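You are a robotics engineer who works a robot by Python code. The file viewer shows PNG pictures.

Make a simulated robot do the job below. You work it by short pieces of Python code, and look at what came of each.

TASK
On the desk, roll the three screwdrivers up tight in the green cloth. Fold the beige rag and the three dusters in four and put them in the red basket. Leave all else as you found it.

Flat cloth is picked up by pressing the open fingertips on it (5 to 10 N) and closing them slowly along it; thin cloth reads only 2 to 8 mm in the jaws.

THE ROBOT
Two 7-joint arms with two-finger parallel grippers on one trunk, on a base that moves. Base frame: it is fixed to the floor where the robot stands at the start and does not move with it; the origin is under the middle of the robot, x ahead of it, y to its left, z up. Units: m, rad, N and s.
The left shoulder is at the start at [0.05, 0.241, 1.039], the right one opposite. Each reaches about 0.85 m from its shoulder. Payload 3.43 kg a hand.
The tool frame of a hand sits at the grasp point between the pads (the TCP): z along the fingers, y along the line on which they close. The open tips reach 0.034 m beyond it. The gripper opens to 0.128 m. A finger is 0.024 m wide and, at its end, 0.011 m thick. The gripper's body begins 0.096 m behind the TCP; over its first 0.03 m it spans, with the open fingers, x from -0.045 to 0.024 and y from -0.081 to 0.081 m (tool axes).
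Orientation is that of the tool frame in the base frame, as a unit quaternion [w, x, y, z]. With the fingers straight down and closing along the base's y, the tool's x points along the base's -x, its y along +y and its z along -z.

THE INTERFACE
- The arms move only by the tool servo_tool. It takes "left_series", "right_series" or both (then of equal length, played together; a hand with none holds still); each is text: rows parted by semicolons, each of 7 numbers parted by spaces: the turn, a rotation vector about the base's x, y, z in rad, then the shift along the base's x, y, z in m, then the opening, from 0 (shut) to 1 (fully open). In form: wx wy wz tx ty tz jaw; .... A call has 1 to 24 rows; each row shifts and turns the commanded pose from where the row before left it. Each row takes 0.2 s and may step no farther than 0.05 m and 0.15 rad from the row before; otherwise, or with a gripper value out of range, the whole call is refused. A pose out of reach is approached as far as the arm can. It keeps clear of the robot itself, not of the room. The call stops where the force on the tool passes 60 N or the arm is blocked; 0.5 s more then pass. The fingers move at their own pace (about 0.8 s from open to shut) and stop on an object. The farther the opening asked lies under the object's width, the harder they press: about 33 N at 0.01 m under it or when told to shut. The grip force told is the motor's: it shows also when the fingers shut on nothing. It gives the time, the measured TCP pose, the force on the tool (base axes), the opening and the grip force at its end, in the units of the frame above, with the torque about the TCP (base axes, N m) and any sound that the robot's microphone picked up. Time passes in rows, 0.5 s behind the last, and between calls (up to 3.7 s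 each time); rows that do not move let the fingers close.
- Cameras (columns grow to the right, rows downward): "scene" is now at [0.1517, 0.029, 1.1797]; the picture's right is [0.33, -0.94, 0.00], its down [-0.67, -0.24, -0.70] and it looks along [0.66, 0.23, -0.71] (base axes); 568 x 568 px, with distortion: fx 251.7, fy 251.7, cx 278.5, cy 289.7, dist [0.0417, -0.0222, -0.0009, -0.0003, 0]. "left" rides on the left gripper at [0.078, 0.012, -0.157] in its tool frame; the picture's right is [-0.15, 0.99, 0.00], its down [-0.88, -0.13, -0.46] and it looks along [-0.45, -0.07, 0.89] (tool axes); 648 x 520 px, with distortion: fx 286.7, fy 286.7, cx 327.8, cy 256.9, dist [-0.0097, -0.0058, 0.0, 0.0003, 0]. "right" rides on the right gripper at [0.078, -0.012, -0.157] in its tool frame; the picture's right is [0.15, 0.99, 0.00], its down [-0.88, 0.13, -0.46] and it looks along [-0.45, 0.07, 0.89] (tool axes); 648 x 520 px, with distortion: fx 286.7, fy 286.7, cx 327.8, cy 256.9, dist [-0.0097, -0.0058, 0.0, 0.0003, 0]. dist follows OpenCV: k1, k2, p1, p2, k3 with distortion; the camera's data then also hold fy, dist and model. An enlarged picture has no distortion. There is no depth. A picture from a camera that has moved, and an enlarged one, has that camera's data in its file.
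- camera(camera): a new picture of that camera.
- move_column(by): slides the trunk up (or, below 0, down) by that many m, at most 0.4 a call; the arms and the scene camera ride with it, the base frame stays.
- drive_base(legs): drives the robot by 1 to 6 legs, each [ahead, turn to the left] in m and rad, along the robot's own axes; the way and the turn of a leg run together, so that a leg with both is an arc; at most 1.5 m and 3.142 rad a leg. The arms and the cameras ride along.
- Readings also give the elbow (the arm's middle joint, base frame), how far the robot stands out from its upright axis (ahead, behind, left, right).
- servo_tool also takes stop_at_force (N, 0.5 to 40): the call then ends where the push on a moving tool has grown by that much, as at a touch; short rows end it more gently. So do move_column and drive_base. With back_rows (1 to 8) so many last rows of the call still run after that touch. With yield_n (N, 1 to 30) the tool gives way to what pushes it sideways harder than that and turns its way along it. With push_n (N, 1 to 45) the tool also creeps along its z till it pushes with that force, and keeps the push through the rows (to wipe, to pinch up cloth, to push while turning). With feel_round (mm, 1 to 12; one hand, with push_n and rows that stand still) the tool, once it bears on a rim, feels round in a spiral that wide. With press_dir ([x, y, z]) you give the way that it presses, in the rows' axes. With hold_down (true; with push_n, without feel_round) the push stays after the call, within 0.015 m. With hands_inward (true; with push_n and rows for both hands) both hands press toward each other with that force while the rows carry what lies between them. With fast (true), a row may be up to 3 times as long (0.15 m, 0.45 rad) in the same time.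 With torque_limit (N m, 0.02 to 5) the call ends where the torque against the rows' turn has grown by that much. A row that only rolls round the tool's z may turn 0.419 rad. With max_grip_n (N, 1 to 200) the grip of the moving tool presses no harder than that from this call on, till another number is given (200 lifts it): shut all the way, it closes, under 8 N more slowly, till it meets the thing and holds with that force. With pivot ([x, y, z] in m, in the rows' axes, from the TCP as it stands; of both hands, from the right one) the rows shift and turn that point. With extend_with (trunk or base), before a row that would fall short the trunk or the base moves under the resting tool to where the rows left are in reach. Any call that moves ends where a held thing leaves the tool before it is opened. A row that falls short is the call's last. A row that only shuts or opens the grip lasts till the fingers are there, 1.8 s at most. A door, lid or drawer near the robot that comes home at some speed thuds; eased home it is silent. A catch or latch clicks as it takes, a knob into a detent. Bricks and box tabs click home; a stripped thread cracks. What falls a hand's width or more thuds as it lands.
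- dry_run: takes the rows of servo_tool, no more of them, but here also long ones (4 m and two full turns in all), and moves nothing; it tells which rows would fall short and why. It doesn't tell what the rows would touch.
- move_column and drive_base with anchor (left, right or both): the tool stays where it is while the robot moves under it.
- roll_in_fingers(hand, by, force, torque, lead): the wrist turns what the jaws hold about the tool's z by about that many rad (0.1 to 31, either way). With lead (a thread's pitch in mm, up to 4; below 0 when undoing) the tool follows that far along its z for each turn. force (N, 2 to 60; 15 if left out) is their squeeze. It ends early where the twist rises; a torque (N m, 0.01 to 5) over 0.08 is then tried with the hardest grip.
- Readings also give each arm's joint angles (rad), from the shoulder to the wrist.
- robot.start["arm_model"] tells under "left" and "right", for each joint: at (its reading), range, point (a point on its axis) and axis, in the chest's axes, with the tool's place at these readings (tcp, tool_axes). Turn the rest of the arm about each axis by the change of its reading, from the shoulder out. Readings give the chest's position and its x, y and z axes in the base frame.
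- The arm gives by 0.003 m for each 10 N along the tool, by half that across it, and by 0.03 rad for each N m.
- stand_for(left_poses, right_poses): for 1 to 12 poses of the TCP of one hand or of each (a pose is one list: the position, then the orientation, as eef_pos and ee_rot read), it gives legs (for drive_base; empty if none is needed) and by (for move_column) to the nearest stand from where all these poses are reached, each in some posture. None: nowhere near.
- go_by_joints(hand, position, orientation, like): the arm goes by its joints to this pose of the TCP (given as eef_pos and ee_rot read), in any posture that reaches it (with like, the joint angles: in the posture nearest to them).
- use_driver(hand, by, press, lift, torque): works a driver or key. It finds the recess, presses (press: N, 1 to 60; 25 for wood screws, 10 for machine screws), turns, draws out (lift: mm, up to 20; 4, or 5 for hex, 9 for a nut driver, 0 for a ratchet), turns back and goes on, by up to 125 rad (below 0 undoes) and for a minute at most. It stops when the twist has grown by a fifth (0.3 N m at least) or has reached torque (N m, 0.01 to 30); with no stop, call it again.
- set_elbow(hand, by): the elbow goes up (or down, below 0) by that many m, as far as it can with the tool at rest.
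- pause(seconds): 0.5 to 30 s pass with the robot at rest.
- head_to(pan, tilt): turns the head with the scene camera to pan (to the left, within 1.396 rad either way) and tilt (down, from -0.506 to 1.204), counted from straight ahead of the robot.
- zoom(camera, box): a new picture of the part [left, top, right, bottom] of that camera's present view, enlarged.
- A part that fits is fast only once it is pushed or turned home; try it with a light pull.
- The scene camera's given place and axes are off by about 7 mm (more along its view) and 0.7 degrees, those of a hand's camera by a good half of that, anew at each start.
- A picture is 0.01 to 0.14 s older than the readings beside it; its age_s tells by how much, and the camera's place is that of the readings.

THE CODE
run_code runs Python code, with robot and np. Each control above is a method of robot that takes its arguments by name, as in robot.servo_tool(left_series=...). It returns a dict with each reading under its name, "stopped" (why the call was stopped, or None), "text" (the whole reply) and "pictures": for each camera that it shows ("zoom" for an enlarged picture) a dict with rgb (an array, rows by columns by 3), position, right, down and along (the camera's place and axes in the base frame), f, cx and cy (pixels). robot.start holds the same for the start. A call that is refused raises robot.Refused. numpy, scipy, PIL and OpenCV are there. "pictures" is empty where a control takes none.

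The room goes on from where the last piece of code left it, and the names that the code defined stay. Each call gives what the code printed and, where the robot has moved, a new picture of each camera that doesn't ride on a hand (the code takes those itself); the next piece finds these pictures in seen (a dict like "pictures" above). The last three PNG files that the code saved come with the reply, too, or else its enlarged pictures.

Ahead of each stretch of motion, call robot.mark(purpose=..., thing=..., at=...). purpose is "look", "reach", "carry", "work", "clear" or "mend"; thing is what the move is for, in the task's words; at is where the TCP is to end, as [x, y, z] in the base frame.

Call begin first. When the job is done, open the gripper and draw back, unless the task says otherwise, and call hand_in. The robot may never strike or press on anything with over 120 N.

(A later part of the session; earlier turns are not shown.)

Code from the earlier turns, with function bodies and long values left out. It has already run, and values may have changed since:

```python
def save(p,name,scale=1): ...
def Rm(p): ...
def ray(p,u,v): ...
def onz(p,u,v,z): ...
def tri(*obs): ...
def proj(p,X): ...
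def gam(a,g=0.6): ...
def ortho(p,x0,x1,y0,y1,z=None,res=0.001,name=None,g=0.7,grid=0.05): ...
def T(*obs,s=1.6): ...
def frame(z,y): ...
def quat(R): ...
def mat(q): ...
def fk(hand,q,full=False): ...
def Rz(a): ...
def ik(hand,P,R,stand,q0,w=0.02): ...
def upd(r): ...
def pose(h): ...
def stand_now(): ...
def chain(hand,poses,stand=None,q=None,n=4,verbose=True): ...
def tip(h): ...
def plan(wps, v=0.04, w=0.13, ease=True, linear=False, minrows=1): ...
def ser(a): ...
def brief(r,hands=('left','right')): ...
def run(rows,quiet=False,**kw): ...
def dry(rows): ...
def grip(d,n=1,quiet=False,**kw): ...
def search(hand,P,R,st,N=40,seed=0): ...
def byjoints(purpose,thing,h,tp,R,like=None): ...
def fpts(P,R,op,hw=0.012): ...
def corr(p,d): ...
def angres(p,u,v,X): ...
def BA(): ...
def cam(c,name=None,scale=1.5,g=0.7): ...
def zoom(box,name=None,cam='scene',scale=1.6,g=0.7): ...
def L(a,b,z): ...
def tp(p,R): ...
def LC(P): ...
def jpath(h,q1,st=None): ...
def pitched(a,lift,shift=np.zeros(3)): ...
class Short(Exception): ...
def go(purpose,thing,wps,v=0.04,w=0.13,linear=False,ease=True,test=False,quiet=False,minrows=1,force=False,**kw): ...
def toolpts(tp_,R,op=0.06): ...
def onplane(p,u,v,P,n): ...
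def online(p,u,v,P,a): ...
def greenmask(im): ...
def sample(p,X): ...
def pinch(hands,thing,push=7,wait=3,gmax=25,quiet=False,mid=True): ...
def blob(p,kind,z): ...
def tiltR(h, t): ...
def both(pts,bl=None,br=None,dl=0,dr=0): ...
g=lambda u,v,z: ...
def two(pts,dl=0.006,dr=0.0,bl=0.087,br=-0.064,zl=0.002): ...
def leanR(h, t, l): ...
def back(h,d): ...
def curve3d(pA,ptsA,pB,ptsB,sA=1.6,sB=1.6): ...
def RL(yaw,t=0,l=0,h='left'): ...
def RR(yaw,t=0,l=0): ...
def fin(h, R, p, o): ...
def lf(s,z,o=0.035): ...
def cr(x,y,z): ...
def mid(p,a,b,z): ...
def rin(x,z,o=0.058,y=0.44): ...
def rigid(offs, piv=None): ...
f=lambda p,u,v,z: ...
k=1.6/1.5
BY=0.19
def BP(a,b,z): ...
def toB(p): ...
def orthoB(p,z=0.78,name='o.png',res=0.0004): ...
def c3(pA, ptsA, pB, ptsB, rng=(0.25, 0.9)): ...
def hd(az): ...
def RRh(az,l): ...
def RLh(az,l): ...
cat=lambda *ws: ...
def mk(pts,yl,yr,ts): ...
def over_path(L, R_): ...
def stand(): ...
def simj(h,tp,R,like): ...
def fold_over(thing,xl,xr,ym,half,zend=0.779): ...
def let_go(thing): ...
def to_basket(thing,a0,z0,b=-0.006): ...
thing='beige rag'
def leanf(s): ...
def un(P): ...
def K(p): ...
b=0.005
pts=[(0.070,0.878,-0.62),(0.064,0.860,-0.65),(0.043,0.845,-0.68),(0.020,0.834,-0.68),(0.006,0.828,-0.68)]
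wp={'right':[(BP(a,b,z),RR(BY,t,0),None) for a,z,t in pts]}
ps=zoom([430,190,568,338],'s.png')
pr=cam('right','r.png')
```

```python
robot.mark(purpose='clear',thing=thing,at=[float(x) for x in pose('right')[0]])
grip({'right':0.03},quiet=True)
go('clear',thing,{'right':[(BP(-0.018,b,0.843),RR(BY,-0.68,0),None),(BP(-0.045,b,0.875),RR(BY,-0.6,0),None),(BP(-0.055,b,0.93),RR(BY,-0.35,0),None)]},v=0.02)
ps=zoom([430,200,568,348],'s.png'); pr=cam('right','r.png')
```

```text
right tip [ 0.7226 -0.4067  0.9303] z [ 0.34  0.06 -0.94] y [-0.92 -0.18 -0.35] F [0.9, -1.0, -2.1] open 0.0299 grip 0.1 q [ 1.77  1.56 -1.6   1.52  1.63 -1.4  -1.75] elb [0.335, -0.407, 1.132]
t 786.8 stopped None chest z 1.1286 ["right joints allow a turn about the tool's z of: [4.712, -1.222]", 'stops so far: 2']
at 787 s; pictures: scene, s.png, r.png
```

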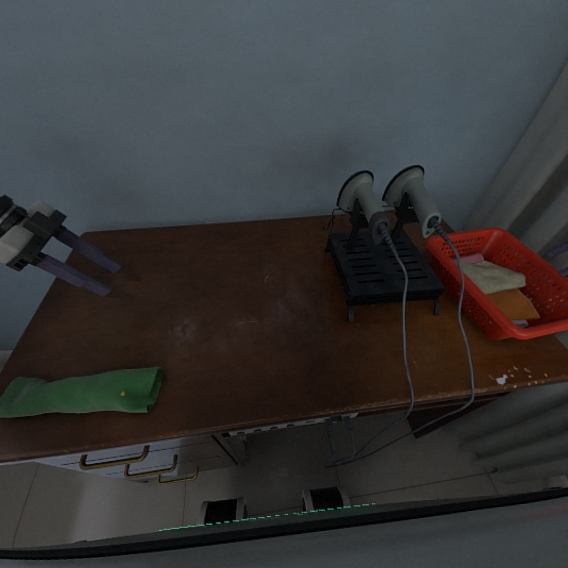

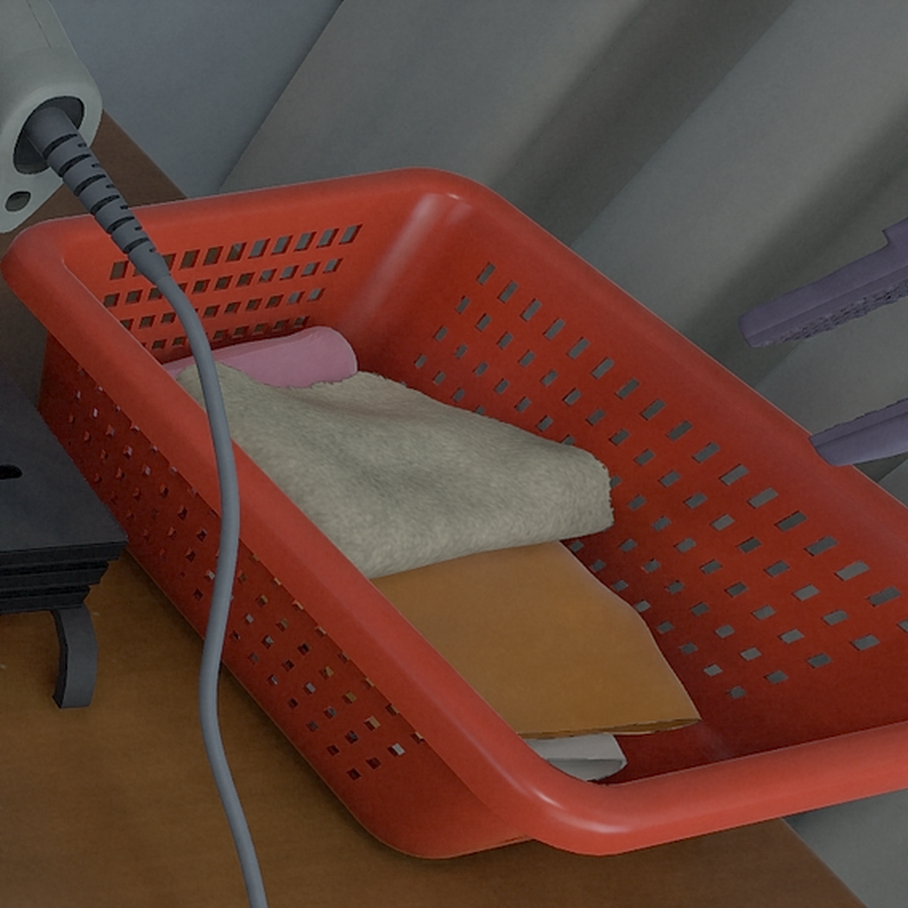

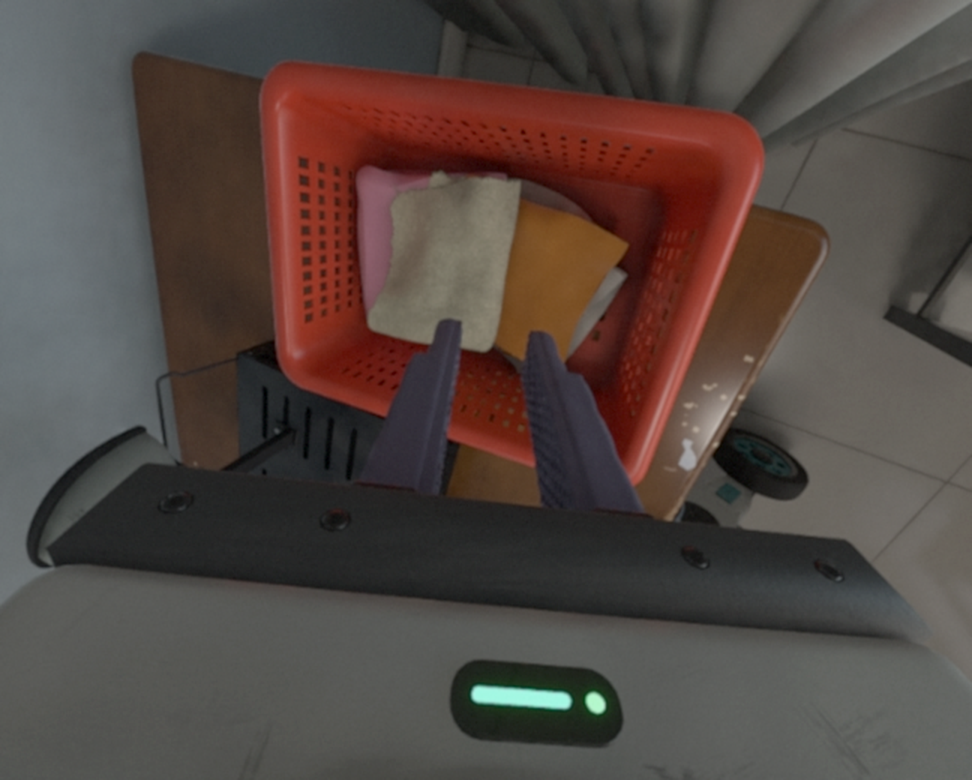

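```python
pzr=zoom([225,100,435,260],'r.png',cam='right'); pzs=zoom([450,245,545,335],'s.png')
orthoB(pzr,z=0.815)
```

```text
at 787 s; pictures: r.png, s.png, o.png
```

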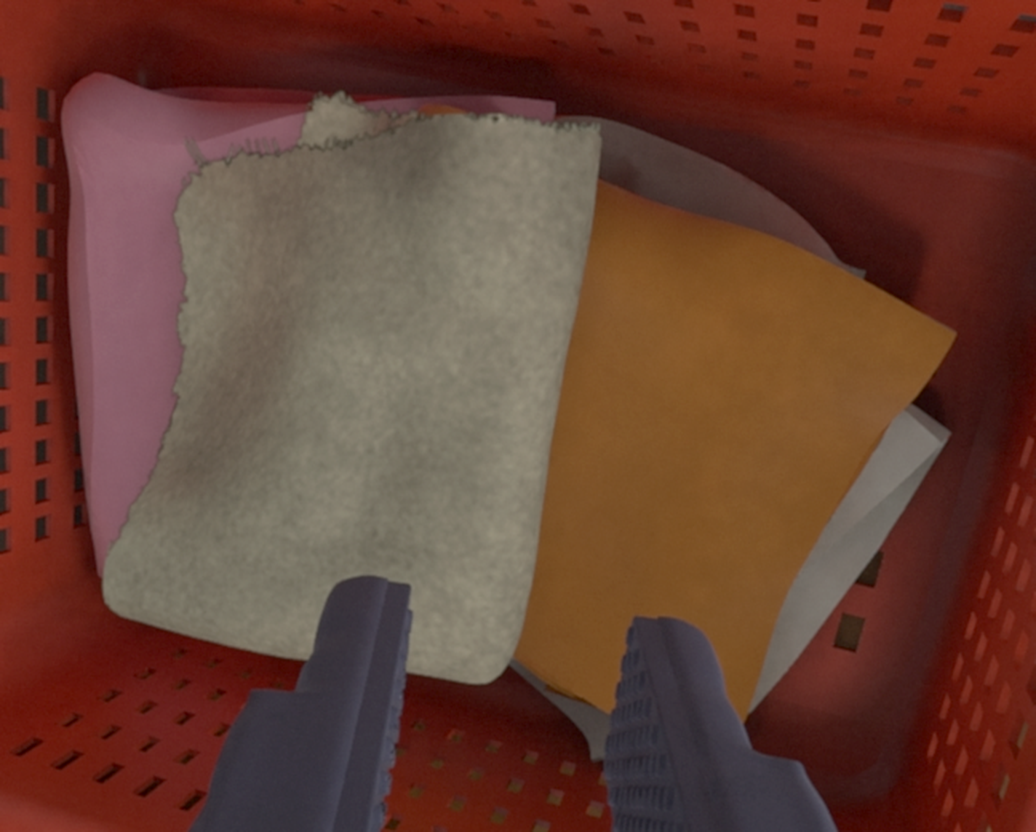

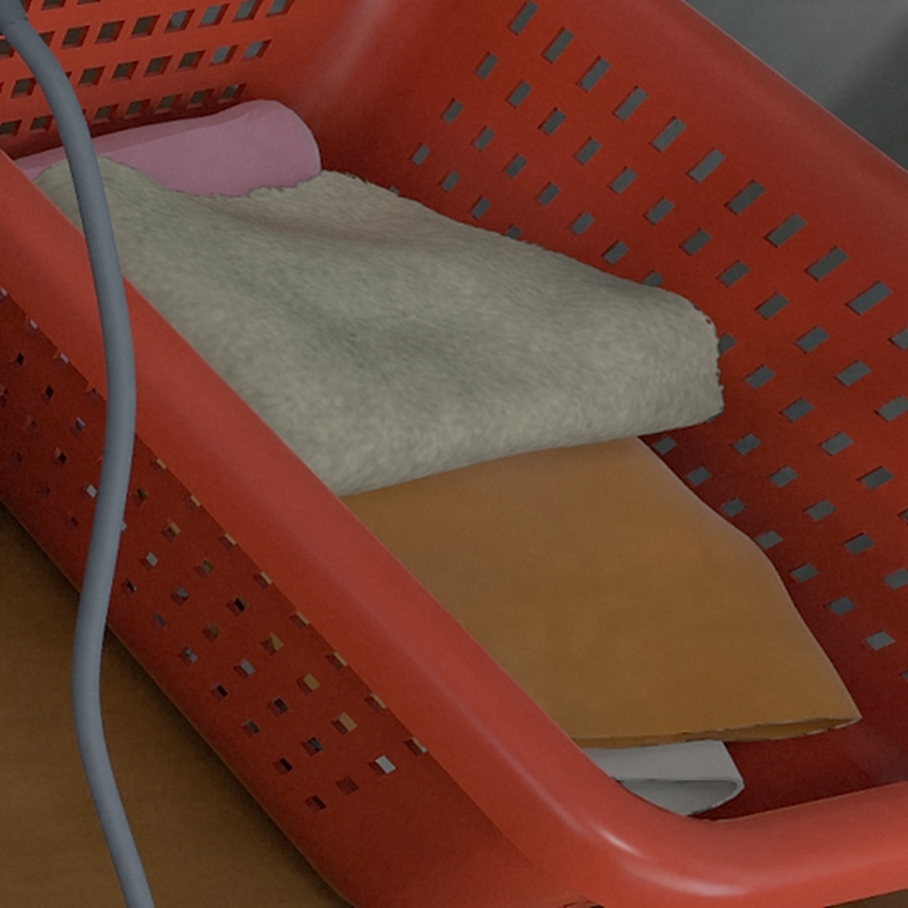

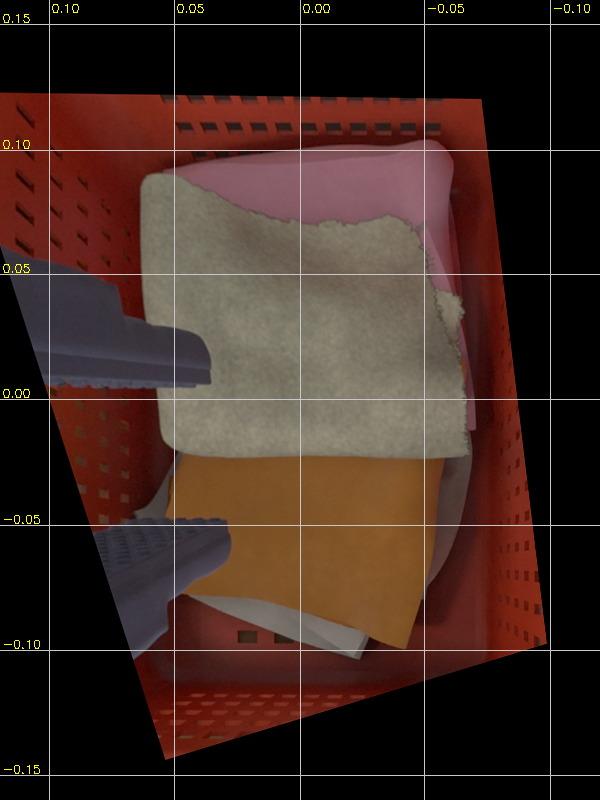

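```python
for nm,a,c in [('rag fold right top',(712,322),(598,130)),('rag far right',(325,172),(185,180)),('rag far left',(45,178),(106,590))]:
    Q,e=T((pzs,*a),(pzr,*c)); print(nm,toB(Q),e)
ps=zoom([0,300,190,490],'s.png'); pl=zoom([0,40,220,300],'l.png',cam='left')
```

```text
rag fold right top [-0.0135 -0.0644  0.8217] [0.0098, 0.0098]
rag far right [ 0.0818 -0.0412  0.7998] [0.0008, 0.0008]
rag far left [0.0858 0.0565 0.8174] [0.0018, 0.0018]
at 787 s; pictures: s.png, l.png
```

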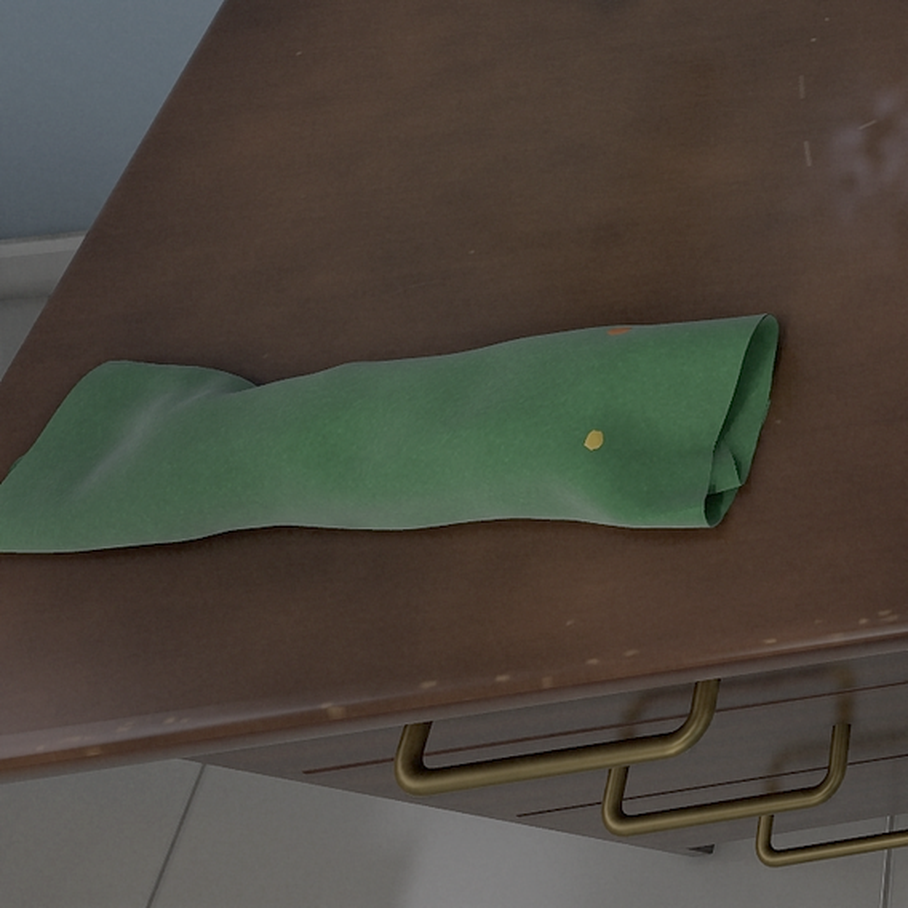

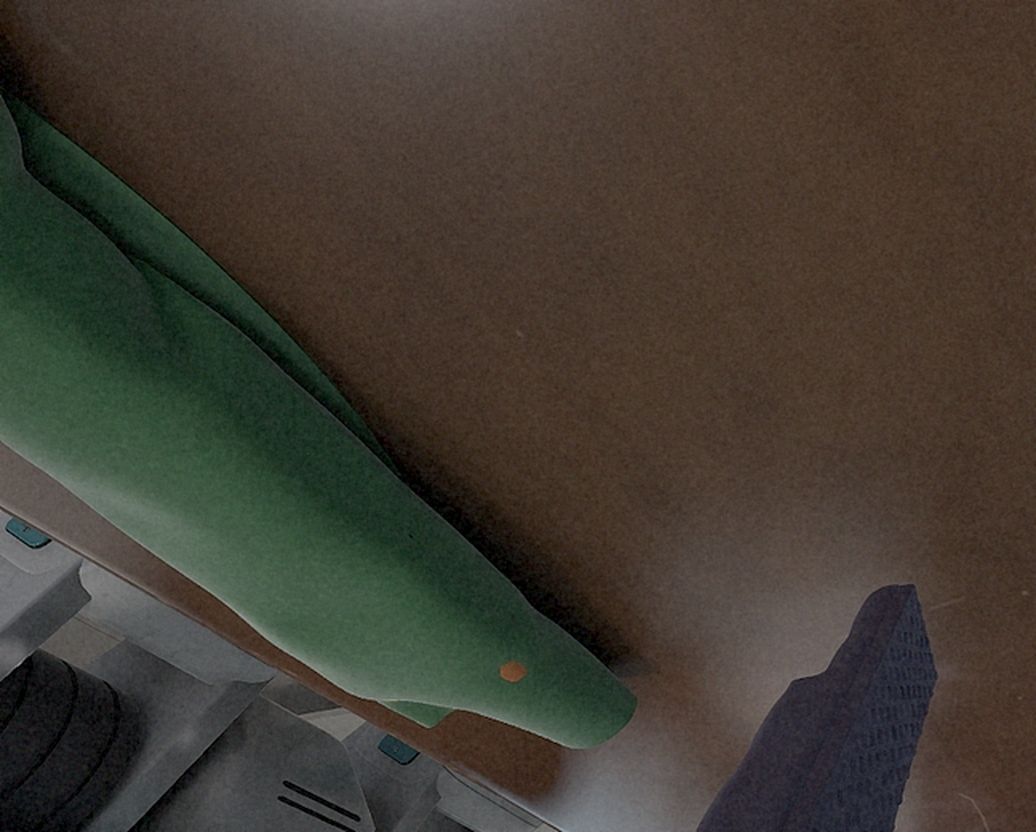

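```python
wp={'right':[([0.68,-0.405,0.99],RR(BY,-0.28,0),0.07),([0.62,-0.40,1.03],RR(BY,-0.25,0),0.11)],
    'left':[([0.74,0.50,0.93],RL(0.05,0,0.42),0.085),([0.69,0.50,0.99],RL(0.05,0,0.3),0.11)]}
if go('clear','beige rag',wp,v=0.035,test=True):
    go('clear','beige rag',wp,v=0.035)
    ps=zoom([320,150,568,398],'s.png'); pr=cam('right','r.png'); pl=cam('left','l.png')
```

```text
7 rows every row is in reach
right tip [ 0.6197 -0.4004  1.0293] z [ 0.25  0.05 -0.97] y [-0.95 -0.18 -0.25] F [1.5, -1.1, -1.1] open 0.1098 grip 0.0 q [ 1.93  1.67 -1.36  1.68  1.63 -1.89 -1.68] elb [0.3, -0.41, 1.128]
left tip [0.6902 0.4999 0.9898] z [ 0.01 -0.3  -0.95] y [ 1.    0.05 -0.  ] F [-0.2, 0.4, -0.4] open 0.1097 grip 0.0 q [ 1.74  1.09 -1.43  1.48  1.91 -1.74 -1.11] elb [0.409, 0.657, 1.158]
t 788.7 stopped None chest z 1.128 ["left joints allow a turn about the tool's z of: [1.92, -4.189]", "right joints allow a turn about the tool's z of: [4.538, -1.222]", 'stops so far: 2']
at 789 s; pictures: scene, s.png, r.png, l.png
```

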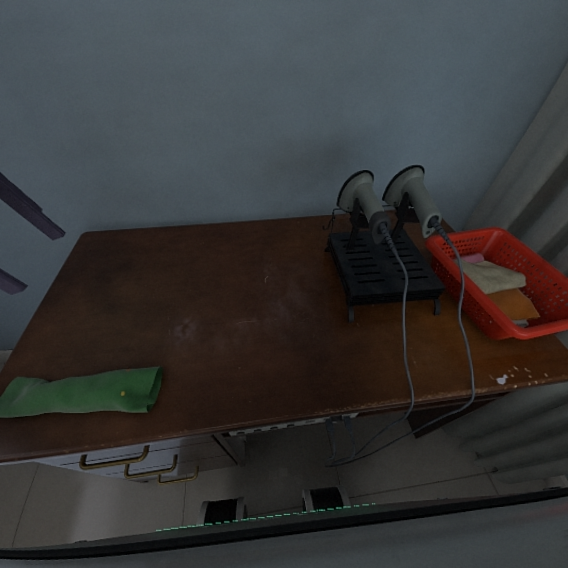

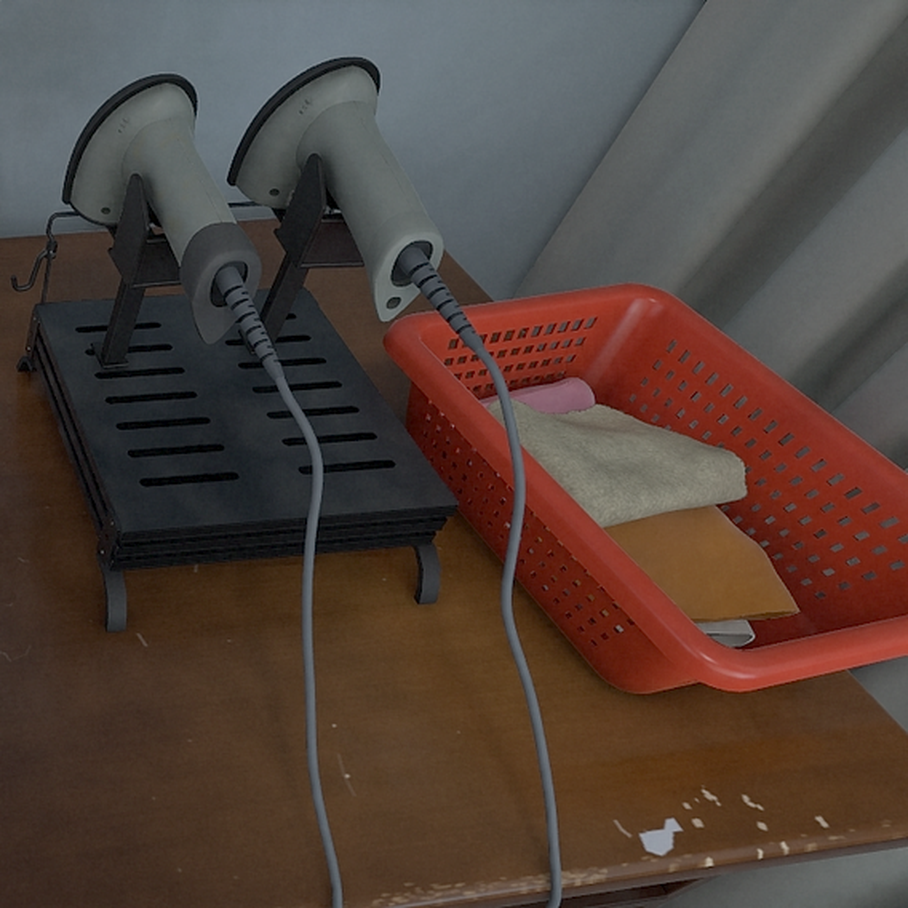

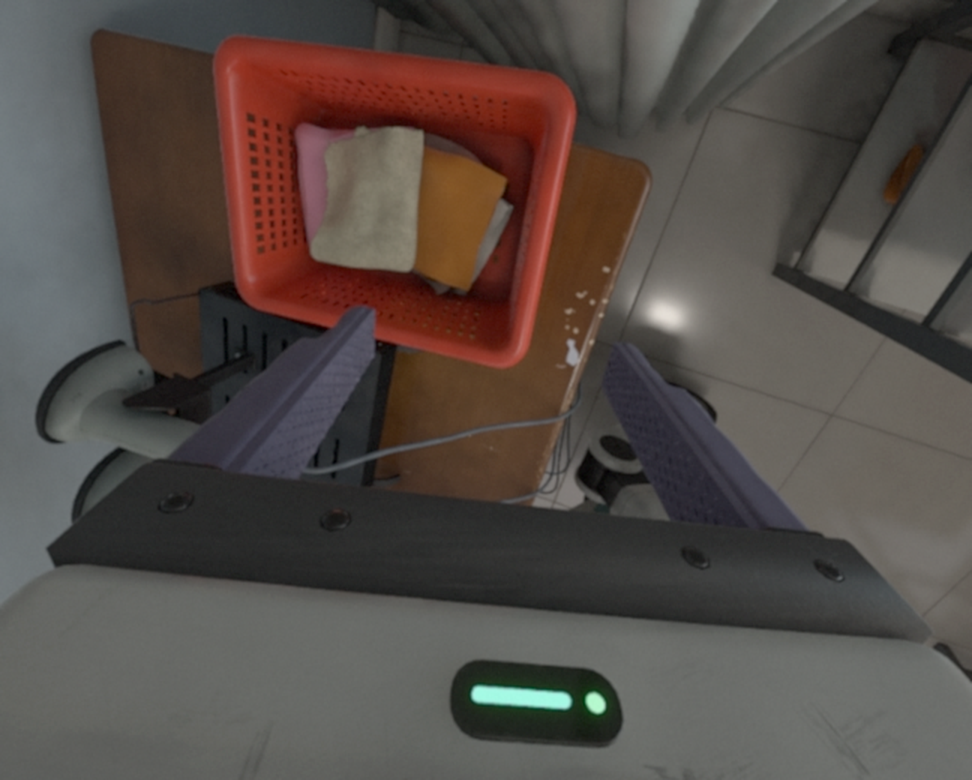

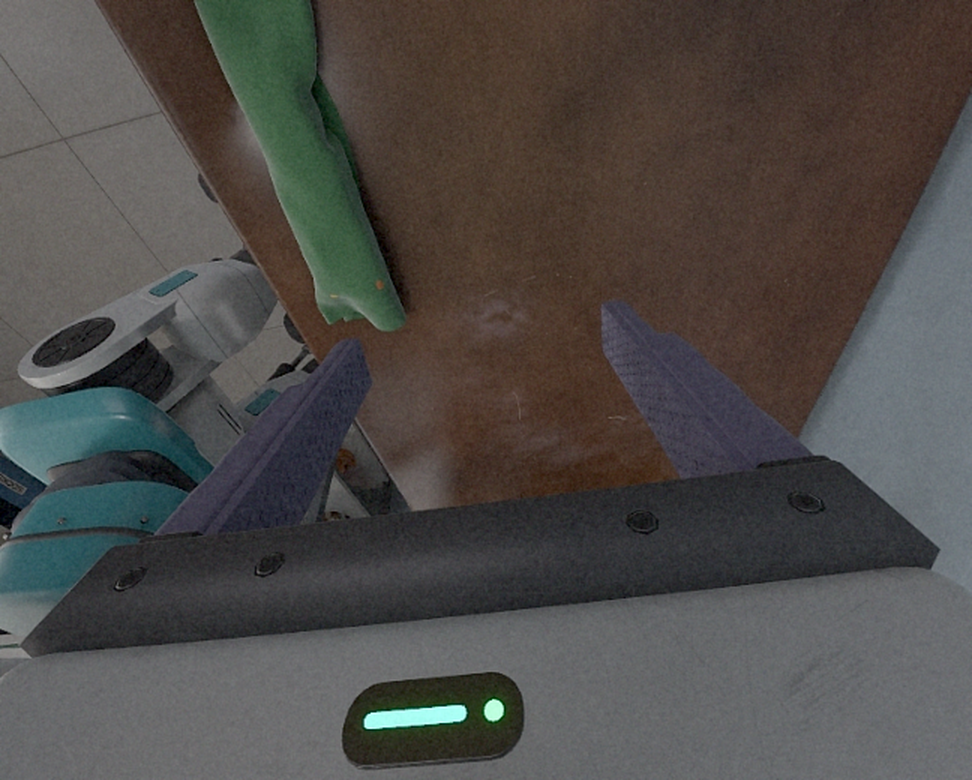

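Request:
hand_in()

```text
Handed in.
```

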